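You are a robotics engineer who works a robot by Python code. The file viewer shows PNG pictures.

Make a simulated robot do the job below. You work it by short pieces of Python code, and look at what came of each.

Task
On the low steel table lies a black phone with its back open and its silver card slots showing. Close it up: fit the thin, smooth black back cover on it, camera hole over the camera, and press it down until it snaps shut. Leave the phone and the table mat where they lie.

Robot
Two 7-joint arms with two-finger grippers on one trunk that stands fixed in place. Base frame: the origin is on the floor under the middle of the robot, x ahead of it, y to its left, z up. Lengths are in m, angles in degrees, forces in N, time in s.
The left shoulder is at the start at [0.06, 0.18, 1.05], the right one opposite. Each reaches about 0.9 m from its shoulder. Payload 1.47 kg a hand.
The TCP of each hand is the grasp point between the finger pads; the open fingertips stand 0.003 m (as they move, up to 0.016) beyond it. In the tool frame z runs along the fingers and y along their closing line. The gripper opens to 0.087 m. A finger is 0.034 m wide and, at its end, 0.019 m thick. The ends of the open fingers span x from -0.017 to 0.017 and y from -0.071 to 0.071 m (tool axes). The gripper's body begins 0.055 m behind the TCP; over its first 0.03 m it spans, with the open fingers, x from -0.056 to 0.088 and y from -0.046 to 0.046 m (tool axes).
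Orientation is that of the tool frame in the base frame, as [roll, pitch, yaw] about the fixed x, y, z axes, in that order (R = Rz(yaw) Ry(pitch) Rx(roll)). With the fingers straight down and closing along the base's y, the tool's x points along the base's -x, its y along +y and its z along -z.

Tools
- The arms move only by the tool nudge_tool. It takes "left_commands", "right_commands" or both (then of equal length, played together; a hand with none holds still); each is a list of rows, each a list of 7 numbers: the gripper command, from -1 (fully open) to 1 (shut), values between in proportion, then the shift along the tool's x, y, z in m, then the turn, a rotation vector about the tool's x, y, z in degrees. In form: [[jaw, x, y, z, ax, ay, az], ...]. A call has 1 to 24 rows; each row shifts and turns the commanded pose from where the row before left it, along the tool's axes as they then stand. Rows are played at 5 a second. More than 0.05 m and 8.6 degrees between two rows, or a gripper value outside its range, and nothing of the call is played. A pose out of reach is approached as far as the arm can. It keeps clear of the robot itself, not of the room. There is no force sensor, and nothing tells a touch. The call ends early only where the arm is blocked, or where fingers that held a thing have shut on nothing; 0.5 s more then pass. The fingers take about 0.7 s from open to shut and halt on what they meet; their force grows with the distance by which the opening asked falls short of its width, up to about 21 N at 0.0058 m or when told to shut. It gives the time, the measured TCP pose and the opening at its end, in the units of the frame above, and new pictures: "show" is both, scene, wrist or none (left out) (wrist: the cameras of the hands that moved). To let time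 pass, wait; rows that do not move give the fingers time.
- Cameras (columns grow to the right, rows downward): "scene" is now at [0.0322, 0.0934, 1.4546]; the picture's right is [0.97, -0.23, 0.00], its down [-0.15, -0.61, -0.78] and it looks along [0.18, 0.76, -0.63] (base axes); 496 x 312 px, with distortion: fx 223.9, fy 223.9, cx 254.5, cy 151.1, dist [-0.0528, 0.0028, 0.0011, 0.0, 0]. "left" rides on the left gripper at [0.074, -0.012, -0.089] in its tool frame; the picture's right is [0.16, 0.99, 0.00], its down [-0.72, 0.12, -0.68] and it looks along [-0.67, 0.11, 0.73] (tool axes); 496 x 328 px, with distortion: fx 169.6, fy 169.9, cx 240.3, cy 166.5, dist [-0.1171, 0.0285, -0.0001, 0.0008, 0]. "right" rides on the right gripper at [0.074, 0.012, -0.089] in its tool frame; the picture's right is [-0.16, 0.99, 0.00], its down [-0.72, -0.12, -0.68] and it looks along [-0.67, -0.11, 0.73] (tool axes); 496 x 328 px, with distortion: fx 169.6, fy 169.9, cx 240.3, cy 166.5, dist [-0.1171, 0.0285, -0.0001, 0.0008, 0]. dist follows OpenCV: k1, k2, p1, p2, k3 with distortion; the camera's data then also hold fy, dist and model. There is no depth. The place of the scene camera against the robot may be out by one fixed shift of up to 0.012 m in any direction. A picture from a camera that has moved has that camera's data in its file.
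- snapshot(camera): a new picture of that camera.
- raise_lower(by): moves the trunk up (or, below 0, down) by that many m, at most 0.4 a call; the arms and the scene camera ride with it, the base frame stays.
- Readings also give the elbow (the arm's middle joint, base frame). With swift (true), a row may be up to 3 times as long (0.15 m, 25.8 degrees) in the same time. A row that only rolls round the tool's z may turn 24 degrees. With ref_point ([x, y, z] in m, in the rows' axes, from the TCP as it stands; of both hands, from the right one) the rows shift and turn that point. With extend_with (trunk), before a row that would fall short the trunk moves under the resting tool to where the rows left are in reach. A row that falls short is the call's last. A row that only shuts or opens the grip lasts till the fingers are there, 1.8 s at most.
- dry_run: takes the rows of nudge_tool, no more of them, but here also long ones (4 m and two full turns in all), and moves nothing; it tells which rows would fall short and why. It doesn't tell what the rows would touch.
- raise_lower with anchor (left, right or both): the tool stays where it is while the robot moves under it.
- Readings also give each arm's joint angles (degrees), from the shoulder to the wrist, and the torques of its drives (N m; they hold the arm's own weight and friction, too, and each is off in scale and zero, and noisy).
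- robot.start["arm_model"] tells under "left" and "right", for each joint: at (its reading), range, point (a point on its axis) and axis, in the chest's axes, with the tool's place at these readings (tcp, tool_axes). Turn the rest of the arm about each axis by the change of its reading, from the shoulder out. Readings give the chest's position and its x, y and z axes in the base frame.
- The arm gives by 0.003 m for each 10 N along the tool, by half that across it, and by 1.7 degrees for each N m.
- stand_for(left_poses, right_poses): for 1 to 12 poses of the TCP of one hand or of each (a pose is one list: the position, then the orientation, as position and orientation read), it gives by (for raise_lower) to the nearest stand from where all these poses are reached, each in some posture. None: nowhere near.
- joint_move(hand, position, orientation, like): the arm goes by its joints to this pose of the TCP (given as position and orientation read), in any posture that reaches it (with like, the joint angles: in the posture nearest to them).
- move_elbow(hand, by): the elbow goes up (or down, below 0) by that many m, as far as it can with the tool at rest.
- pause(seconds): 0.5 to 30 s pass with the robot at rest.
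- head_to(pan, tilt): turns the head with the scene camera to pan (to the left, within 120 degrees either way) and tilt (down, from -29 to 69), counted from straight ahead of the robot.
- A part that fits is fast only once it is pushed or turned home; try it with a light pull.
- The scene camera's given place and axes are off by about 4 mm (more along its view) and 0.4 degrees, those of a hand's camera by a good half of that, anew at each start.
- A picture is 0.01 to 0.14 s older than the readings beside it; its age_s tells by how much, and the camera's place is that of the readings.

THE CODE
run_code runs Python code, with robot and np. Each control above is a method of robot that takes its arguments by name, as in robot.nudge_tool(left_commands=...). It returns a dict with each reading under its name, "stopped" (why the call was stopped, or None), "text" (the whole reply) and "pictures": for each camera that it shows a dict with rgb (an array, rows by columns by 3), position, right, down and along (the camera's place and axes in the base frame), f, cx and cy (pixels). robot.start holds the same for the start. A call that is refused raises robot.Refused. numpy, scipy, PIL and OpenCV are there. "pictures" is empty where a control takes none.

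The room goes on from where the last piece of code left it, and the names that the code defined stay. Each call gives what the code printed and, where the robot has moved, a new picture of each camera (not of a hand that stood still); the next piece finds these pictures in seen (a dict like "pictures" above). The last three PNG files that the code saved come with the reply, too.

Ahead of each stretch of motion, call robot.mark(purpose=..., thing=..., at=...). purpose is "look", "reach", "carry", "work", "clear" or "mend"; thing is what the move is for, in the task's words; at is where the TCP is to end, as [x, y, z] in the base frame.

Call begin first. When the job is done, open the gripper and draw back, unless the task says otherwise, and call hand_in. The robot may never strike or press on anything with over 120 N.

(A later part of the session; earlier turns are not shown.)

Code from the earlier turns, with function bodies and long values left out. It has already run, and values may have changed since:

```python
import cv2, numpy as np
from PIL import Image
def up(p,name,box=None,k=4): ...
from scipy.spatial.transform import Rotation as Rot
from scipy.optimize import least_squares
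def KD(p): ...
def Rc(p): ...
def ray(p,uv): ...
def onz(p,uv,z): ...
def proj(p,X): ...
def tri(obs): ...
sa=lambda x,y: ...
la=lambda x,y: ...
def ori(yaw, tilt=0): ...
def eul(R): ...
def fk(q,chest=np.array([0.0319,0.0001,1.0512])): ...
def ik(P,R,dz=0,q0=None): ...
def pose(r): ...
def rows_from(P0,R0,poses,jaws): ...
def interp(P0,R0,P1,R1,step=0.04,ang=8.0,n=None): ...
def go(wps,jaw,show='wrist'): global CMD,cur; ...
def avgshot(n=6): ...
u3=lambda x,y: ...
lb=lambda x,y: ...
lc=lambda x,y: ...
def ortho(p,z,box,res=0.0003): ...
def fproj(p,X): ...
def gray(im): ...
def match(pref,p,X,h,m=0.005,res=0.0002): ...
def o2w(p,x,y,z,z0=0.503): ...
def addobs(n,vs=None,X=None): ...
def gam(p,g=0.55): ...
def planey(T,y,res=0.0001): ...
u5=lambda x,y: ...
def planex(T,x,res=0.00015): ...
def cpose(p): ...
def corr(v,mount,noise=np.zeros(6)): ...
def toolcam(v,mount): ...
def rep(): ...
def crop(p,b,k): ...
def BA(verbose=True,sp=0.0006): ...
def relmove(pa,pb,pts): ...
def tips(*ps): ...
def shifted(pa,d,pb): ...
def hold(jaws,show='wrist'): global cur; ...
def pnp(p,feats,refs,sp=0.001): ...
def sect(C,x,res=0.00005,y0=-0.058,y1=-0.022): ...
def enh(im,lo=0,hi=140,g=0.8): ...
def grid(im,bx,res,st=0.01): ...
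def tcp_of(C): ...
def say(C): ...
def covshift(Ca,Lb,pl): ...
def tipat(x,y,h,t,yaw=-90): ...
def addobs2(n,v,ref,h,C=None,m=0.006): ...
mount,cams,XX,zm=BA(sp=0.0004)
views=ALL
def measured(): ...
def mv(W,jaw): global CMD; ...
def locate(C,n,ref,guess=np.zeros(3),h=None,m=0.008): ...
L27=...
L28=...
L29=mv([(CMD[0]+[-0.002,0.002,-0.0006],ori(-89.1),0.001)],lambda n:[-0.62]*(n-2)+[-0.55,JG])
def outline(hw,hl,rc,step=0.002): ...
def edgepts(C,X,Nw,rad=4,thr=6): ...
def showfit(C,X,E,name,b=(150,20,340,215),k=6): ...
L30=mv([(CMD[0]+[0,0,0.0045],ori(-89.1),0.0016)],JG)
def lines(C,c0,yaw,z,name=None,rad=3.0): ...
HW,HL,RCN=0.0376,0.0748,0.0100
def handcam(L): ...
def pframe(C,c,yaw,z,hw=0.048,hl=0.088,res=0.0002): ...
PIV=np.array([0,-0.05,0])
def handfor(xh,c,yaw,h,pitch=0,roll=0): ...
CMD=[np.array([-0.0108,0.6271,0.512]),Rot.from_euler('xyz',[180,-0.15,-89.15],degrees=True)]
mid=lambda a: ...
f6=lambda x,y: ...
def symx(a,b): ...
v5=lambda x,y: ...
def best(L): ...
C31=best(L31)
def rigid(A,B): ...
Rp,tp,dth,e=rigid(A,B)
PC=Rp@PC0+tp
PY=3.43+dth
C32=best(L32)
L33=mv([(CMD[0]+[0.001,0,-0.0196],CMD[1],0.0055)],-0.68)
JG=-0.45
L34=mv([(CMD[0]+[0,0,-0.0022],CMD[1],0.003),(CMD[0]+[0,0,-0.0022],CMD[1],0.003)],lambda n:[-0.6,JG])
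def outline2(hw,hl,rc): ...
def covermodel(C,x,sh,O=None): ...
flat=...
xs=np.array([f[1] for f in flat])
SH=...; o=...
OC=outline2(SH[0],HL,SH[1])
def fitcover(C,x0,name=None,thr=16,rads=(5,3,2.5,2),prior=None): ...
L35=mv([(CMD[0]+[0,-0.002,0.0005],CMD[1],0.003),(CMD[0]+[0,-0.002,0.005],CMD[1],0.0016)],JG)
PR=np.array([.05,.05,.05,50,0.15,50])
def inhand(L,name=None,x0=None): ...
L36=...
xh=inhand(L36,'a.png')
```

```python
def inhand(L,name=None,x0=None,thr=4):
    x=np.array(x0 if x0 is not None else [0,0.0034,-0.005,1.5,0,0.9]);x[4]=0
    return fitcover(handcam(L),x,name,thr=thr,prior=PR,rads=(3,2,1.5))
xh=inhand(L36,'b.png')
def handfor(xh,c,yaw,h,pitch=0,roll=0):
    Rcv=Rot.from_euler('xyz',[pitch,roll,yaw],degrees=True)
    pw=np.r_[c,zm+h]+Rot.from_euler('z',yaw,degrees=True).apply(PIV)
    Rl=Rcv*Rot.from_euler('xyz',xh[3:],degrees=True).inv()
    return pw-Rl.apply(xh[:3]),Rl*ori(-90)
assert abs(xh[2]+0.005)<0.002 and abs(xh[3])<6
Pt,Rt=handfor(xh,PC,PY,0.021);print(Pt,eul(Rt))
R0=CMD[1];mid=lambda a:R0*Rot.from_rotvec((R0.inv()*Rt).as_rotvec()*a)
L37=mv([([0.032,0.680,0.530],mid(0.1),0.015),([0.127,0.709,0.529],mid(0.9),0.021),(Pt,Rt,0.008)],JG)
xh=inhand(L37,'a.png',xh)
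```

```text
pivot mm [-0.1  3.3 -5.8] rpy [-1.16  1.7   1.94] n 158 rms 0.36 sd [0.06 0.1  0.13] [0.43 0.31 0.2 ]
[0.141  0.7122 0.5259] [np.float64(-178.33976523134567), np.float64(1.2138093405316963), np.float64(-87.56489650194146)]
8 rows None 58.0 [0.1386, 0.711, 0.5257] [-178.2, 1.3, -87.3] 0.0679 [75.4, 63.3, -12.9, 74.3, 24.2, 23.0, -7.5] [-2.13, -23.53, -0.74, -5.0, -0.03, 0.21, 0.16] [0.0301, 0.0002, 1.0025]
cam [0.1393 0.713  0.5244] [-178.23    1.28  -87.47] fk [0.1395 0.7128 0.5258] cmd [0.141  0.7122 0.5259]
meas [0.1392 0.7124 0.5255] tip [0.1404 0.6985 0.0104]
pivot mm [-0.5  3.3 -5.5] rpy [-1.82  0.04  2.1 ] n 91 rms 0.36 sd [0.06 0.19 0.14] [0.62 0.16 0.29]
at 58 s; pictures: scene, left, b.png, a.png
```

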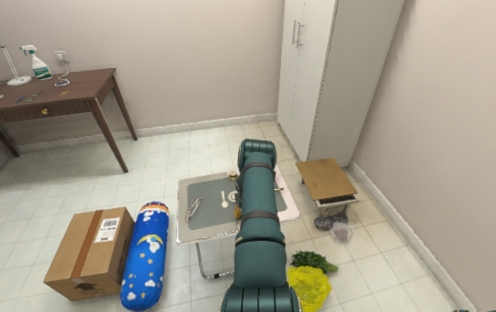

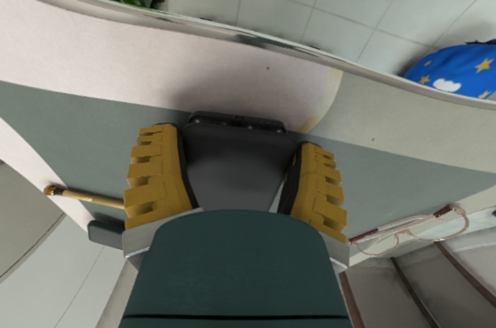

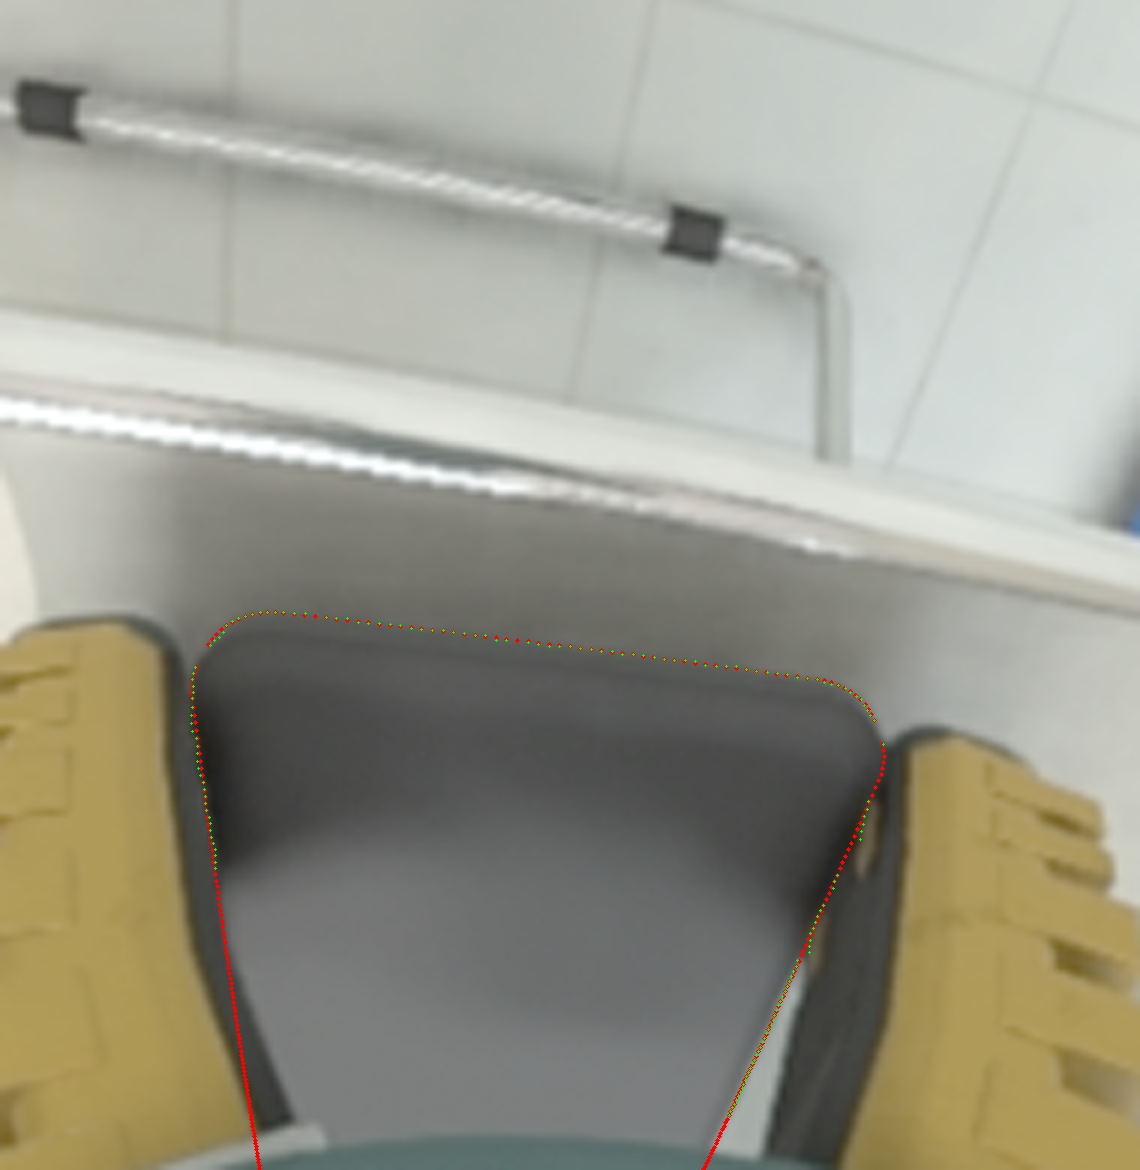

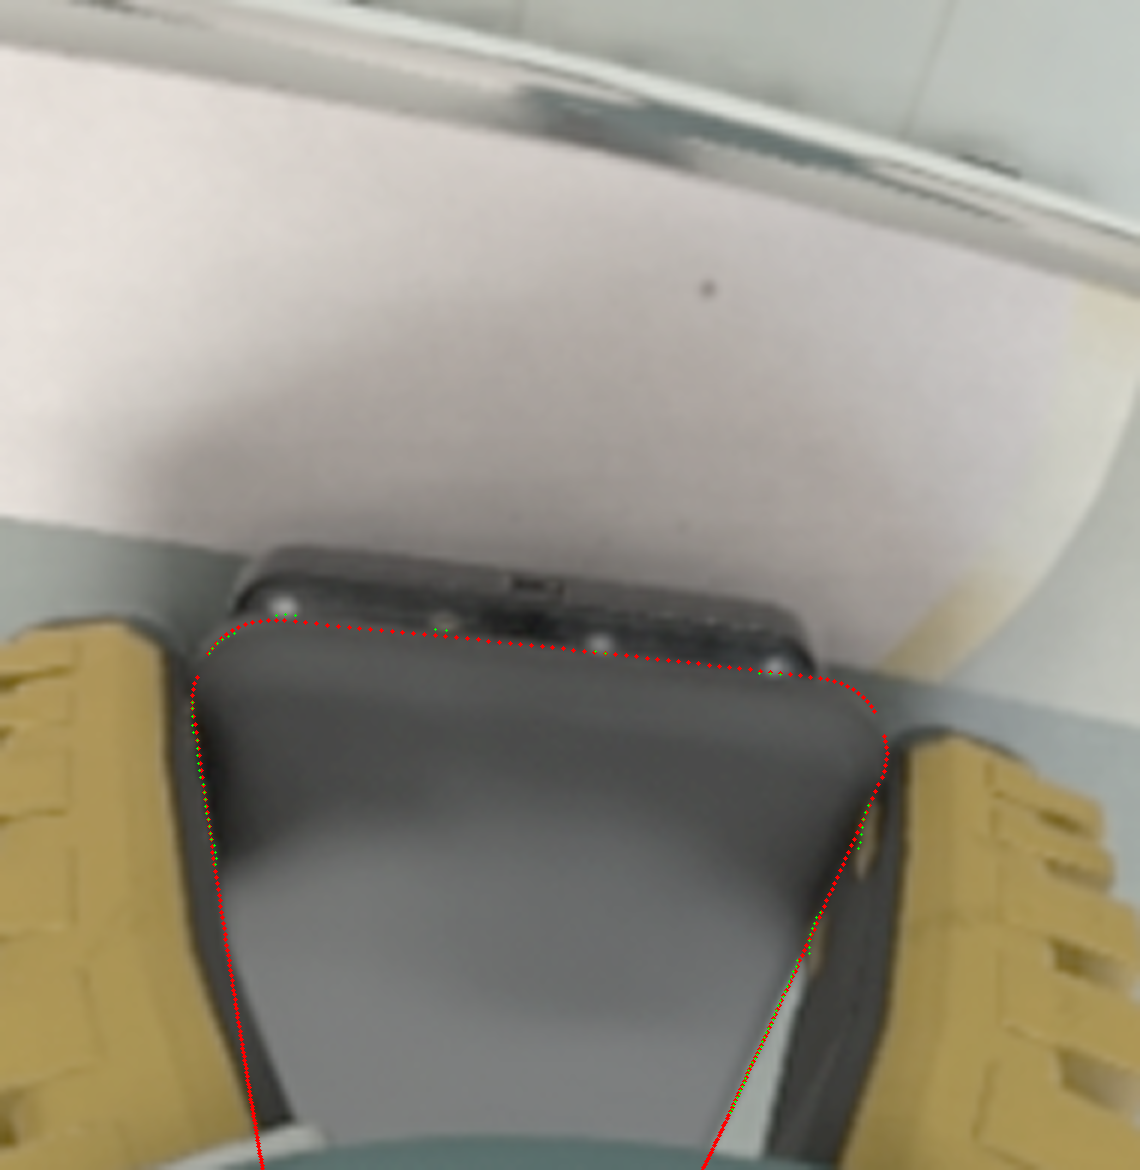

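```python
XH=np.array([-0.0001,0.0034,-0.0049,0.85,-0.1,0.85])
def edgeoff(L,thr=3):
    C=handcam(L);X,Nw,N=covermodel(C,XH,SH,OC);E=edgepts(C,X,Nw,3,thr);idx=E[:,0].astype(int);d=((E[:,1:3]-fproj(C,X[idx]))*E[:,3:5]).sum(1)
    s1=(N[idx,0]==-1)&(E[:,2]>185);s2=N[idx,1]==-1
    print('side',d[s1][::6].round(2),'near',d[s2][::8].round(2))
for L in (L34,L35,L36,L37): edgeoff(L)
PCx=PC+[0.0004,0]
def pnp2(Cref,C,pl,m=0.004,cmin=0.75,sr=0.08):
    X=[];uv=[]
    for x,h in pl:
        u,c=match(Cref,C,x,h,m=m)
        if c>cmin:X.append(x);uv.append(u)
        else: print('drop',x,c)
    X=np.array(X);uv=np.array(uv)
    f=lambda d:np.r_[(fproj(shifted(C,d,C),X)-uv).ravel()/0.12,d[3:]/np.radians(sr),d[:3]/0.0015]
    o=least_squares(f,np.zeros(6),x_scale=0.001,loss='soft_l1')
    print('shift',o.x[:3]*1000,np.degrees(o.x[3:]),'res px',(o.fun[:-6]*0.12).round(2))
    return shifted(C,o.x,C)
PL=[(onz(C31,f6(707,276),zm)[0],0.003),(onz(C31,(366,134),zm)[0],0.003),(onz(C31,f6(1110,292),zm)[0],0.006),(onz(C31,f6(915,655),zm)[0],(0.005,0.003)),(onz(C31,f6(550,564),zm+0.003)[0],(0.006,0.0015)),(onz(C31,(45,196),zm+0.005)[0],0.015)]
C37=pnp2(C31,best(L37),PL)
def coverworld(C,xh):
    P,R=tcp_of(C);Rl=R*ori(-90).inv();Rcv=Rl*Rot.from_euler('xyz',xh[3:],degrees=True);pw=P+Rl.apply(xh[:3])
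    Rz=Rot.from_euler('z',PY,degrees=True)
    for nm,y in (('near',-0.07),('mid',0),('far',0.07)):
        print(nm,((Rz.inv().apply(pw+Rcv.apply(np.array([0,y,0])-PIV)-np.r_[PCx,zm])-[0,y,0])*1000).round(1),end=' ')
    print('rpy',(Rz.inv()*Rcv).as_euler('xyz',degrees=True).round(2))
say(C37);coverworld(C37,XH)
print(handfor(XH,PCx,PY,0.012)[0],eul(handfor(XH,PCx,PY,0.012)[1]))
Image.fromarray(np.vstack([pframe(c,PCx,PY,zm+0.002,res=0.0001)[1400:] for c in (C31,C37)])).save('a.png')
```

```text
side [0.2 0.2 0.1 0.2 0.2] near [-0.2 -0.2 -0.2 -0.2 -0.4 -0.3 -0.2]
side [-0.1  0.1  0.1  0.1  0. ] near [ 0.   0.2  0.   0.  -0.2 -0.3 -0.1]
side [0.  0.1 0.1 0.1 0.1] near [0.3 0.5 0.2 0.3 0.2 0.  0.5]
side [0.  0.1 0.1 0.1 0.1] near [ 0.2 -0.1]
shift [-0.1765 -0.1829 -0.3307] [ 0.0072  0.02   -0.028 ] res px [-0.1  -0.01  0.05 -0.12 -0.44 -0.04  0.3   0.13  0.58  0.63 -0.07 -0.3 ]
TCP [0.1391 0.7122 0.5252] [-178.25    1.29  -87.5 ]
near [-2.7  0.3 20.4] mid [-1.4  0.3 23. ] far [-0.2  0.2 25.6] rpy [ 2.11 -1.87 -1.07]
[0.1416 0.7123 0.5161] [np.float64(179.91262145596772), np.float64(-0.8513899332110468), np.float64(-86.47475907178375)]
at 58 s; pictures: a.png
```

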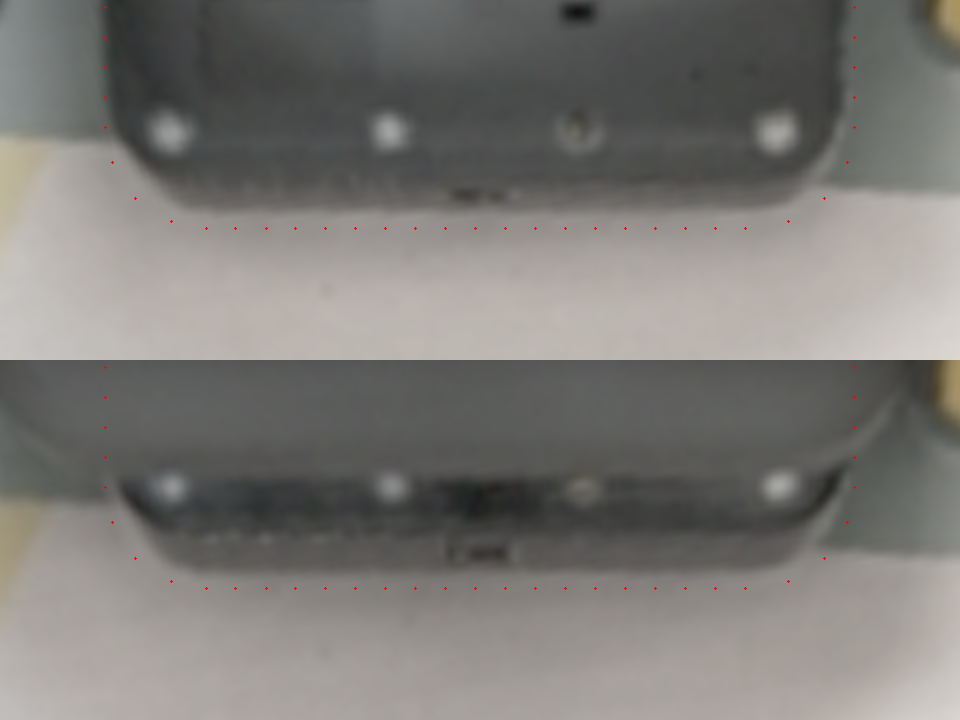

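```python
Pt,Rt=handfor(XH,PCx,PY,0.012)
L38=mv([(Pt+[0.001,0,0.0005],Rt,0.003)],JG)
edgeoff(L38)
PL2=PL[:5]+[(np.r_[Rot.from_euler('z',PY,degrees=True).apply([sx*0.029,-0.0725,0])[:2]+PCx,zm+0.0015],(0.004,0.002)) for sx in(-1,1)]
C38=pnp2(C37,best(L38),PL2,m=0.003);say(C38);coverworld(C38,XH)
Image.fromarray(np.vstack([pframe(c,PCx,PY,zm+z,res=0.0001)[1400:] for c,z in ((C38,0.002),(C38,0.012))])).save('a.png')
up(gam(L38),'b.png',(130,80,350,215),6)
```

```text
4 rows None 59.2 [0.1415, 0.7122, 0.5165] [-180.0, -1.0, -86.3] 0.0679 [73.4, 66.1, -16.1, 70.2, 23.7, 27.5, -3.4] [-2.17, -23.06, -1.13, -4.77, -0.02, 0.23, 0.16] [0.03, 0.0002, 1.0025]
cam [0.1423 0.7132 0.516 ] [-179.88   -0.91  -86.31] fk [0.1415 0.7122 0.5157] cmd [0.1426 0.7123 0.5166]
meas [0.1417 0.7124 0.516 ] tip [0.1426 0.6979 0.0014]
side [0.  0.2 0.1 0.1 0.1] near [1.4 1.1]
shift [ 0.1451  0.2402 -0.0034] [-0.001   0.0556 -0.0773] res px [-0.21  0.02 -0.16  0.03  0.09 -0.04  0.7   1.05 -0.25 -0.31  0.    0.02  0.41 -0.01]
TCP [0.1418 0.7127 0.516 ] [-179.93   -0.9   -86.38]
near [ 0.3  0.4 11.9] mid [ 0.2  0.4 11.8] far [ 0.1  0.4 11.8] rpy [-0.06 -0.16  0.09]
at 59 s; pictures: scene, left, a.png, b.png
```

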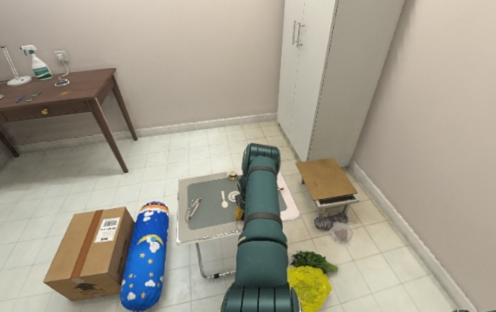

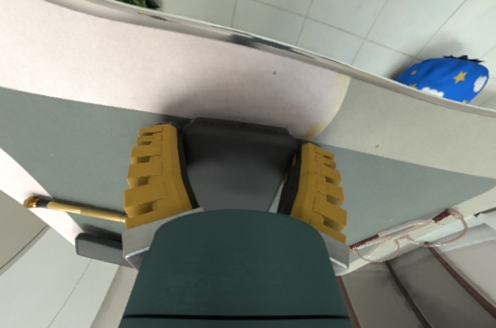

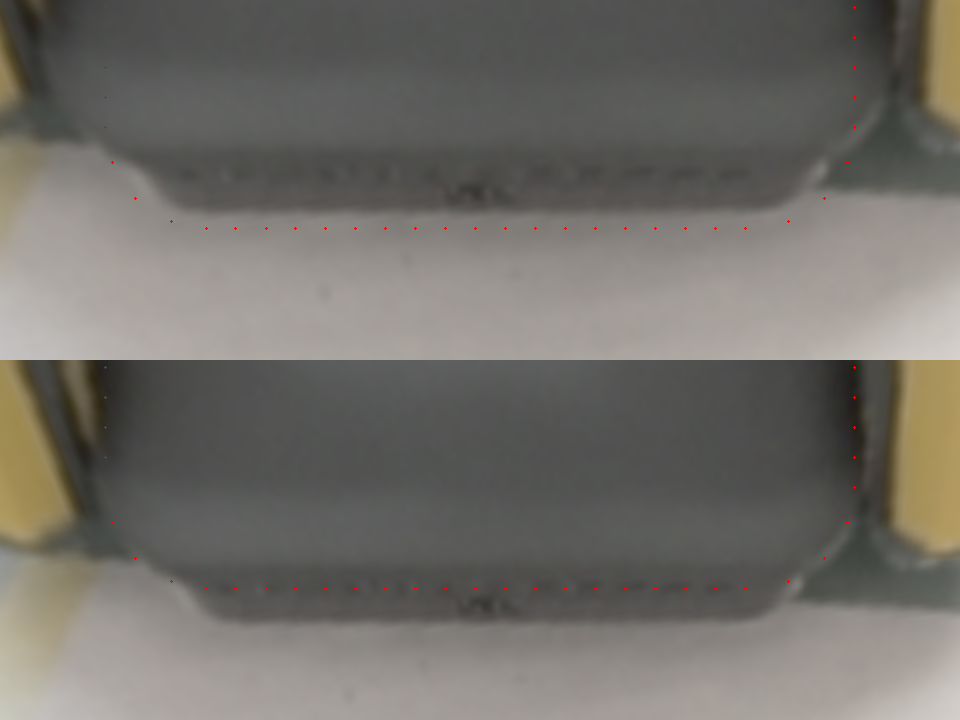

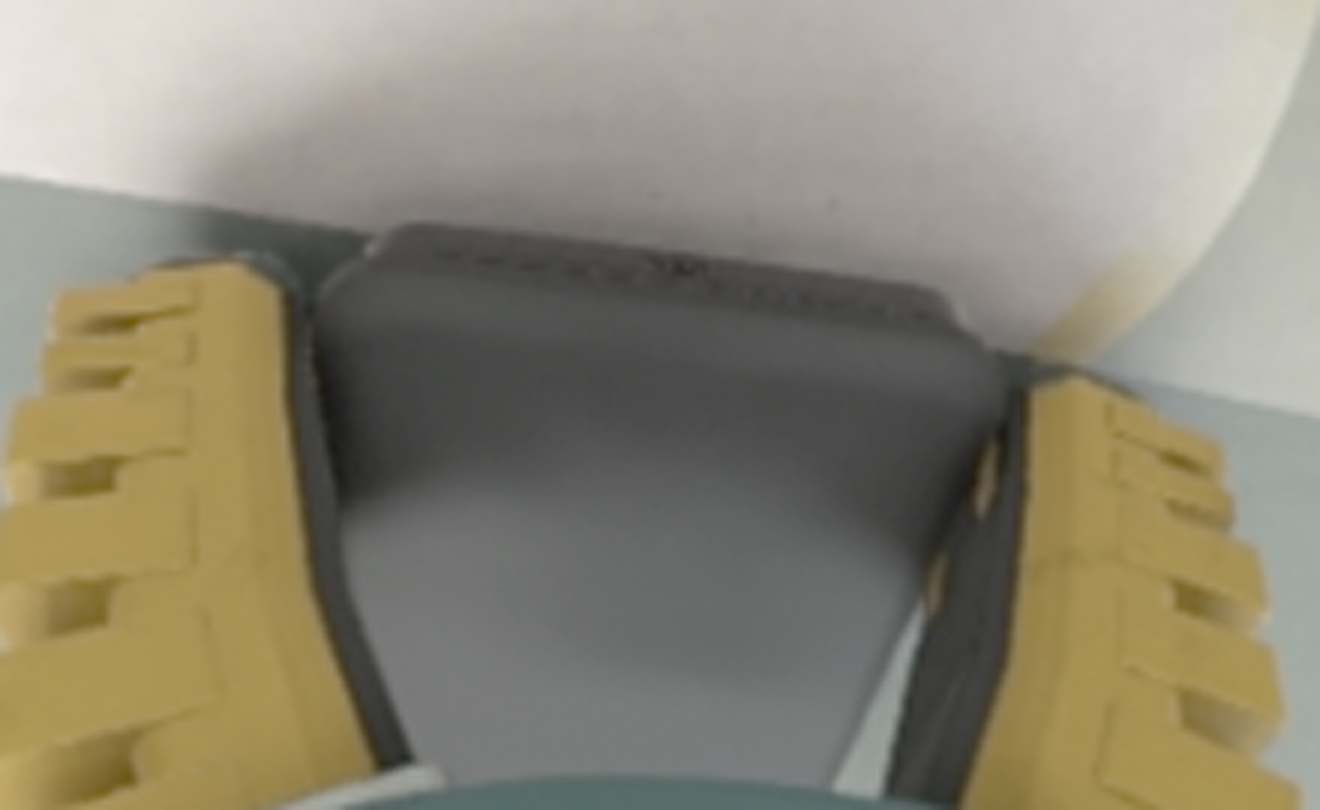

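```python
L39=mv([(CMD[0]+[-0.0001,-0.0002,-0.0038],CMD[1],0.0014)],JG)
edgeoff(L39)
PL3=[PL2[i] for i in (0,1,2,4,5,6)]
C39=pnp2(C38,best(L39),PL3,m=0.003);say(C39);coverworld(C39,XH)
up(gam(L39),'b.png',(130,80,350,215),6)
```

```text
3 rows None 60.0 [0.1406, 0.7135, 0.5123] [-180.0, -1.0, -86.3] 0.0679 [73.6, 66.6, -16.0, 69.6, 23.8, 27.5, -3.5] [-3.51, -22.41, -1.45, -4.96, -0.07, 0.1, 0.17] [0.0301, 0.0001, 1.0025]
cam [0.1401 0.7128 0.5125] [-180.     -0.99  -86.29] fk [0.1411 0.7128 0.5126] cmd [0.1425 0.7121 0.5128]
meas [0.1407 0.713  0.5125] tip [ 0.1417  0.6984 -0.002 ]
side [0.  0.1 0.1 0.1 0.1] near [2.4]
shift [ 0.0765 -0.2883  0.2668] [ 0.0126 -0.1211 -0.003 ] res px [ 0.15 -0.07 -0.01 -0.08 -0.05 -0.    1.4   0.   -0.13  0.28 -0.13  0.02]
TCP [0.141  0.7127 0.5128] [-179.88   -0.99  -86.3 ]
near [-0.5  0.5  8.7] mid [-0.7  0.5  8.5] far [-0.9  0.5  8.4] rpy [-0.14 -0.21  0.18]
at 60 s; pictures: scene, left, b.png
```

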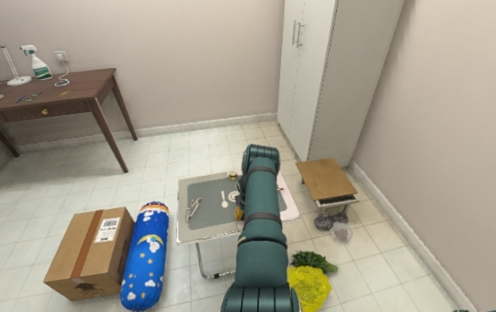

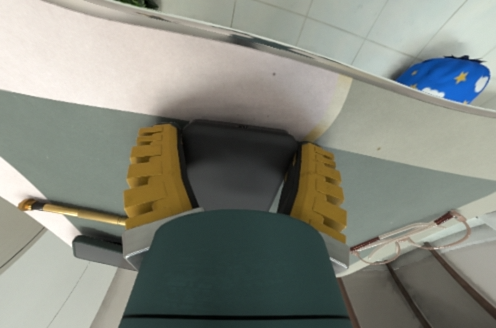

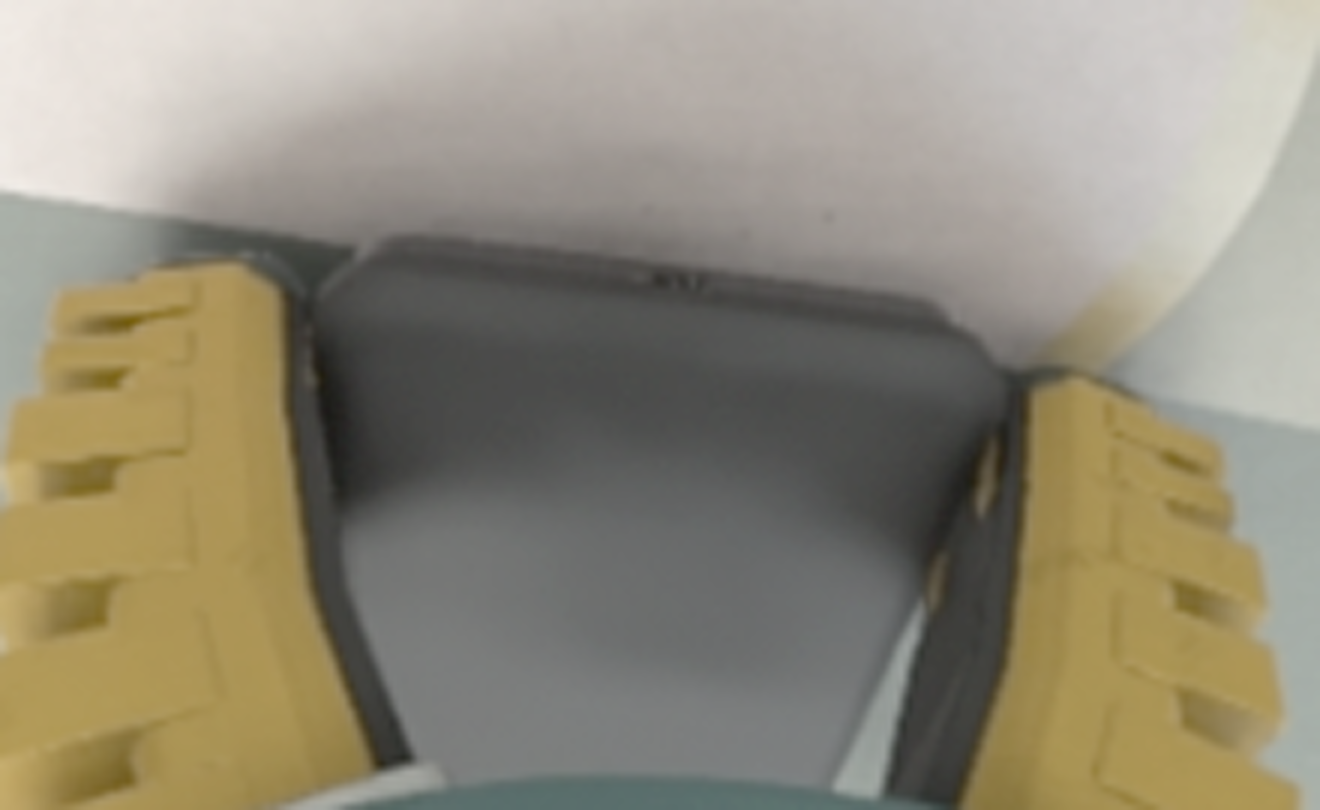

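```python
robot.mark(purpose="clear",thing="back cover",at=[0.138,0.762,0.538])
P1=CMD[0]+[0.0006,-0.0002,0]
Rph=ori(-90+PY)
def ph(x,y,z): return np.r_[PCx+Rot.from_euler('z',PY,degrees=True).apply([x,y,0])[:2],z]
r=go([(P1,CMD[1],0.01),(P1,CMD[1],0.01)],lambda n:[JG,-0.66])
if r['stopped']: CMD=measured()
L40=avgshot();views[-1]=(L40,r)
up(gam(L40),'b.png',(130,80,350,215),6)
L41=mv([(P1+[0,0.001,0.016],CMD[1],0.008),(ph(0,-0.003,0.539),Rph,0.017)],-0.66)
up(gam(L41),'a.png',(130,20,350,215),6)
```

```text
2 rows None 61.0 [0.1425, 0.7119, 0.5114] [-180.0, -0.9, -86.3] 0.0732 [73.4, 66.8, -16.1, 69.5, 23.8, 27.4, -3.3] [-2.68, -23.18, -1.47, -4.72, -0.09, 0.22, 0.12] [0.0301, 0.0002, 1.0025]
6 rows None 62.6 [0.1345, 0.7611, 0.5389] [-179.9, -0.4, -85.7] 0.0732 [74.2, 68.3, -19.8, 58.3, 24.9, 37.1, -2.0] [-2.18, -24.69, -1.52, -5.38, -0.13, 0.08, 0.08] [0.0301, 0.0001, 1.0028]
cam [0.1344 0.7628 0.539 ] [-179.81   -0.41  -85.68] fk [0.1354 0.7627 0.5385] cmd [0.1377 0.7624 0.539 ]
meas [0.135  0.7623 0.5388] tip [0.1361 0.7479 0.0241]
at 63 s; pictures: scene, left, b.png, a.png
```

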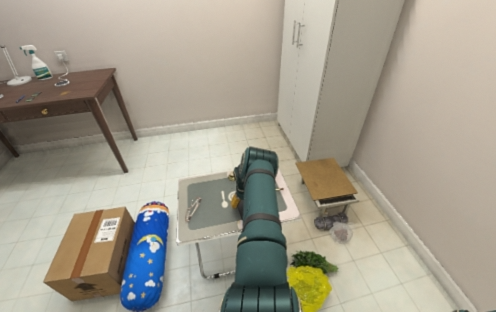

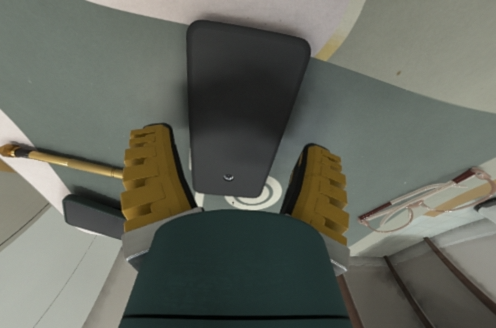

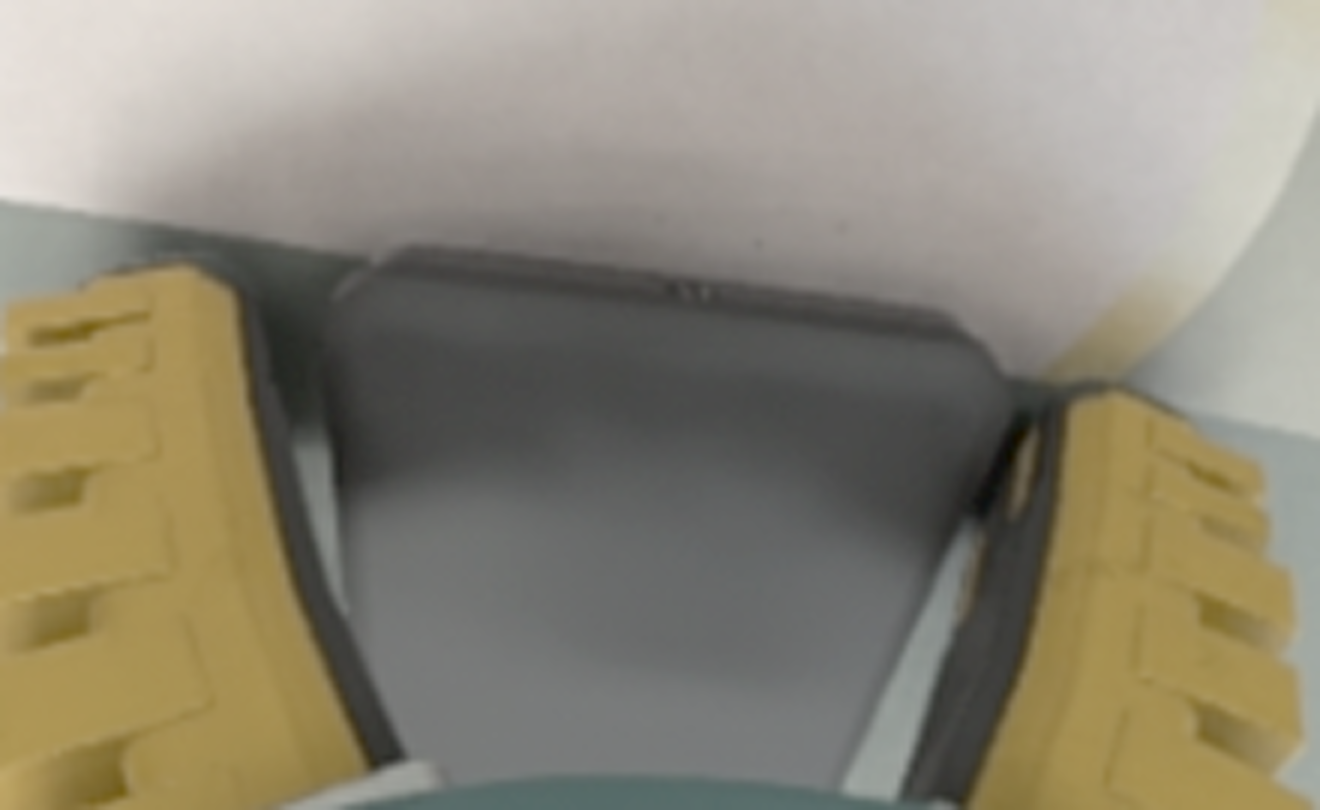

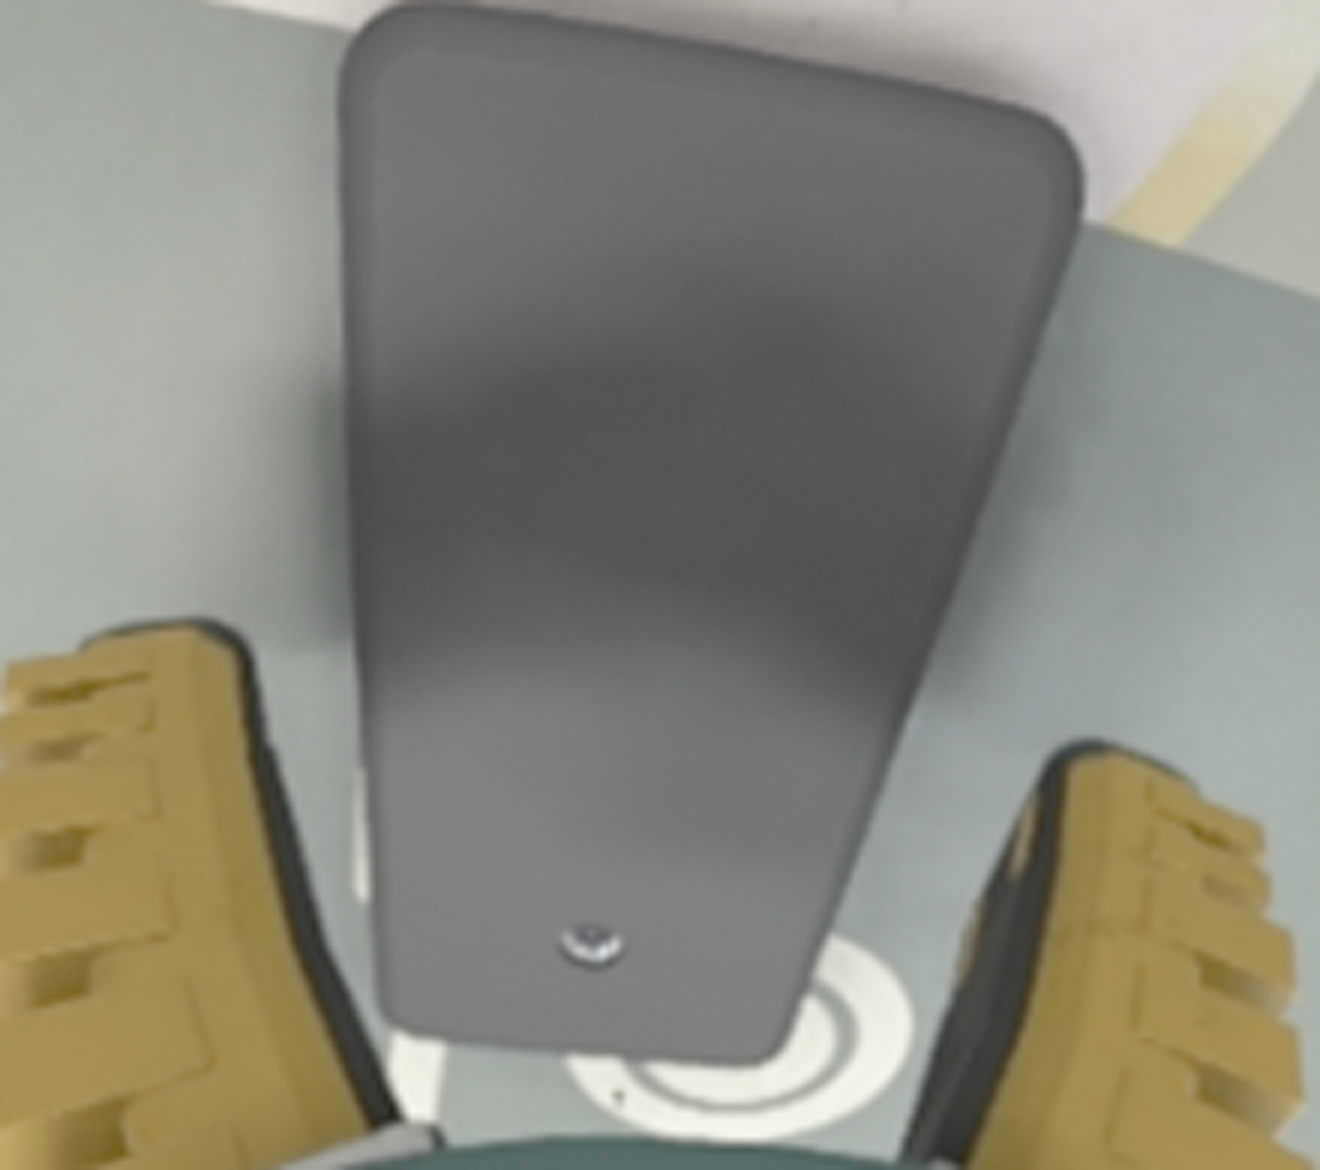

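```python
Rmat,tmat=Rp,tp
def moved(n): X=XX[n].copy();X[:2]=Rmat@X[:2]+tmat;return X
PL4=[PL[1],PL[3],PL[5],(onz(C31,(440,212),zm+0.01)[0],0.012),(onz(C31,(84,236),zm+0.01)[0],0.012)]
C41=pnp2(C31,best(L41),PL4,m=0.004);say(C41)
def relcover(C,name=None,x0=None,rads=(4,2.5,2),prior=None):
    x=fitcover(C,x0 if x0 is not None else np.r_[ph(0,-0.05,zm+0.007),0,0,PY],name,thr=8,rads=rads,prior=prior)
    Rz=Rot.from_euler('z',PY,degrees=True);Rcv=Rot.from_euler('xyz',x[3:],degrees=True)
    for nm,y in (('near',-0.07),('mid',0),('far',0.07)):
        print(nm,((Rz.inv().apply(x[:3]+Rcv.apply(np.array([0,y,0])-PIV)-np.r_[PCx,zm])-[0,y,0])*1000).round(1),end=' ')
    print('rpy',(Rz.inv()*Rcv).as_euler('xyz',degrees=True).round(2));return x
x41=relcover(C41,'b.png');relcover(best(L41))
def holeview(C,z): return pframe(C,ph(0.001,0.0445,0)[:2],PY,z,0.012,0.012,0.00005)
Image.fromarray(np.hstack([holeview(C41,zm+0.0115),pframe(cams[4],XX['cam'][:2],3.43,XX['cam'][2],0.012,0.012,0.00005)])).save('a.png')
```

```text
drop [0.3495 0.8297 0.5042] 0.42591196
shift [-2.9305  0.5229 -1.0906] [ 0.0773 -0.4016 -0.1136] res px [-0.06 -0.36  0.12 -0.01 -0.08  1.97  0.04  0.12]
TCP [0.1328 0.763  0.5377] [-179.4    -0.36  -85.8 ]
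pivot mm [139.  716.3 505.8] rpy [-0.08 -0.75  4.71] n 428 rms 0.15 sd [0.03 0.02 0.07] [0.04 0.16 0.02]
near [-2.1  0.9  6.6] mid [-2.5  0.9  6.5] far [-2.9  0.9  6.4] rpy [-0.08 -0.75  0.33]
pivot mm [141.1 715.6 506.9] rpy [-0.13 -0.36  4.82] n 428 rms 0.15 sd [0.03 0.02 0.07] [0.04 0.15 0.02]
near [-0.   0.   7.8] mid [-0.6  0.   7.6] far [-1.1  0.   7.4] rpy [-0.13 -0.36  0.45]
at 63 s; pictures: b.png, a.png
```

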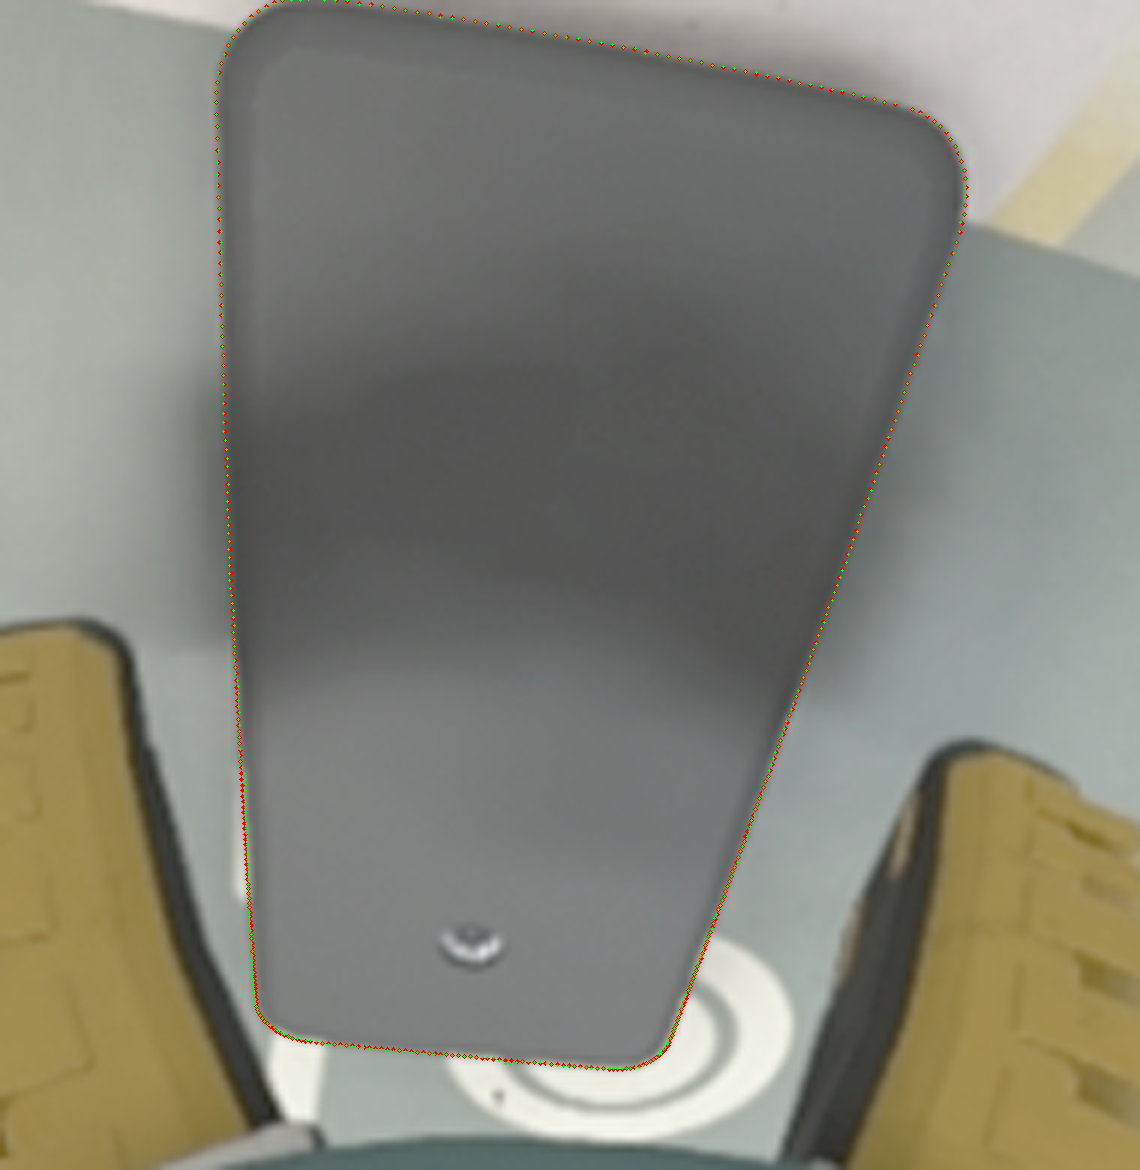

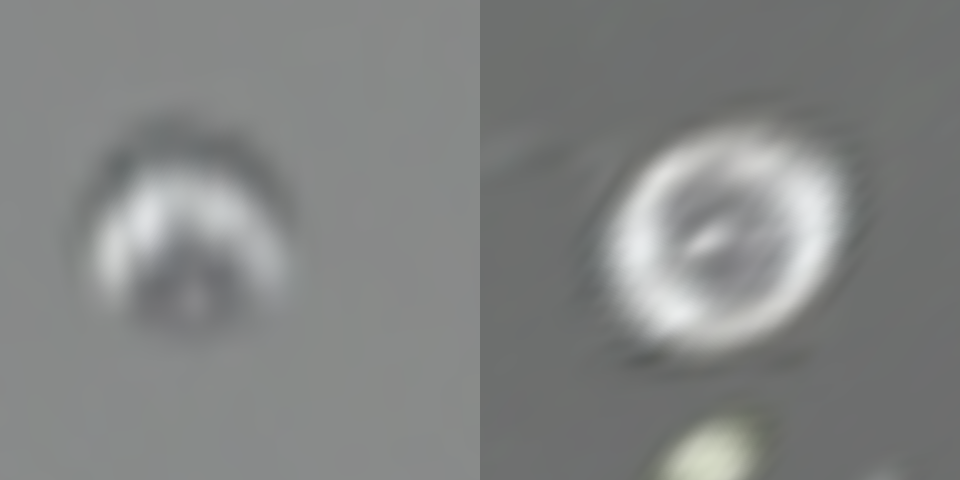

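```python
robot.mark(purpose="work",thing="back cover (press it shut)",at=[0.1375,0.765,0.523])
L42=mv([(ph(0.001,0,0.530),Rph,0.002),(ph(0.001,-0.0008,0.518),Rph,0.0025)],lambda n:list(np.linspace(-0.66,1,4)[1:])+[1]*(n-3))
up(gam(L42),'a.png',(130,10,350,215),6)
x42=relcover(best(L42),'b.png')
```

```text
10 rows None 64.8 [0.1373, 0.7652, 0.5246] [-179.7, 0.2, -85.7] 0.0001 [74.6, 71.0, -19.8, 54.9, 24.9, 37.1, -1.4] [-1.66, -17.4, -0.78, -4.26, 0.0, -0.47, 0.1] [0.0308, -0.0013, 1.0017]
cam [0.1378 0.7646 0.523 ] [-179.68    0.21  -85.75] fk [0.1378 0.7647 0.5225] cmd [0.1385 0.7647 0.518 ]
meas [0.1377 0.7648 0.5231] tip [0.1388 0.7506 0.0083]
pivot mm [141.4 715.7 504.3] rpy [-0.01 -1.5   4.79] n 225 rms 0.14 sd [0.09 0.02 0.14] [0.1  0.58 0.04]
near [0.2 0.1 5.1] mid [-0.3  0.1  5.1] far [-0.8  0.1  5.1] rpy [-0.01 -1.5   0.41]
at 65 s; pictures: scene, left, a.png, b.png
```

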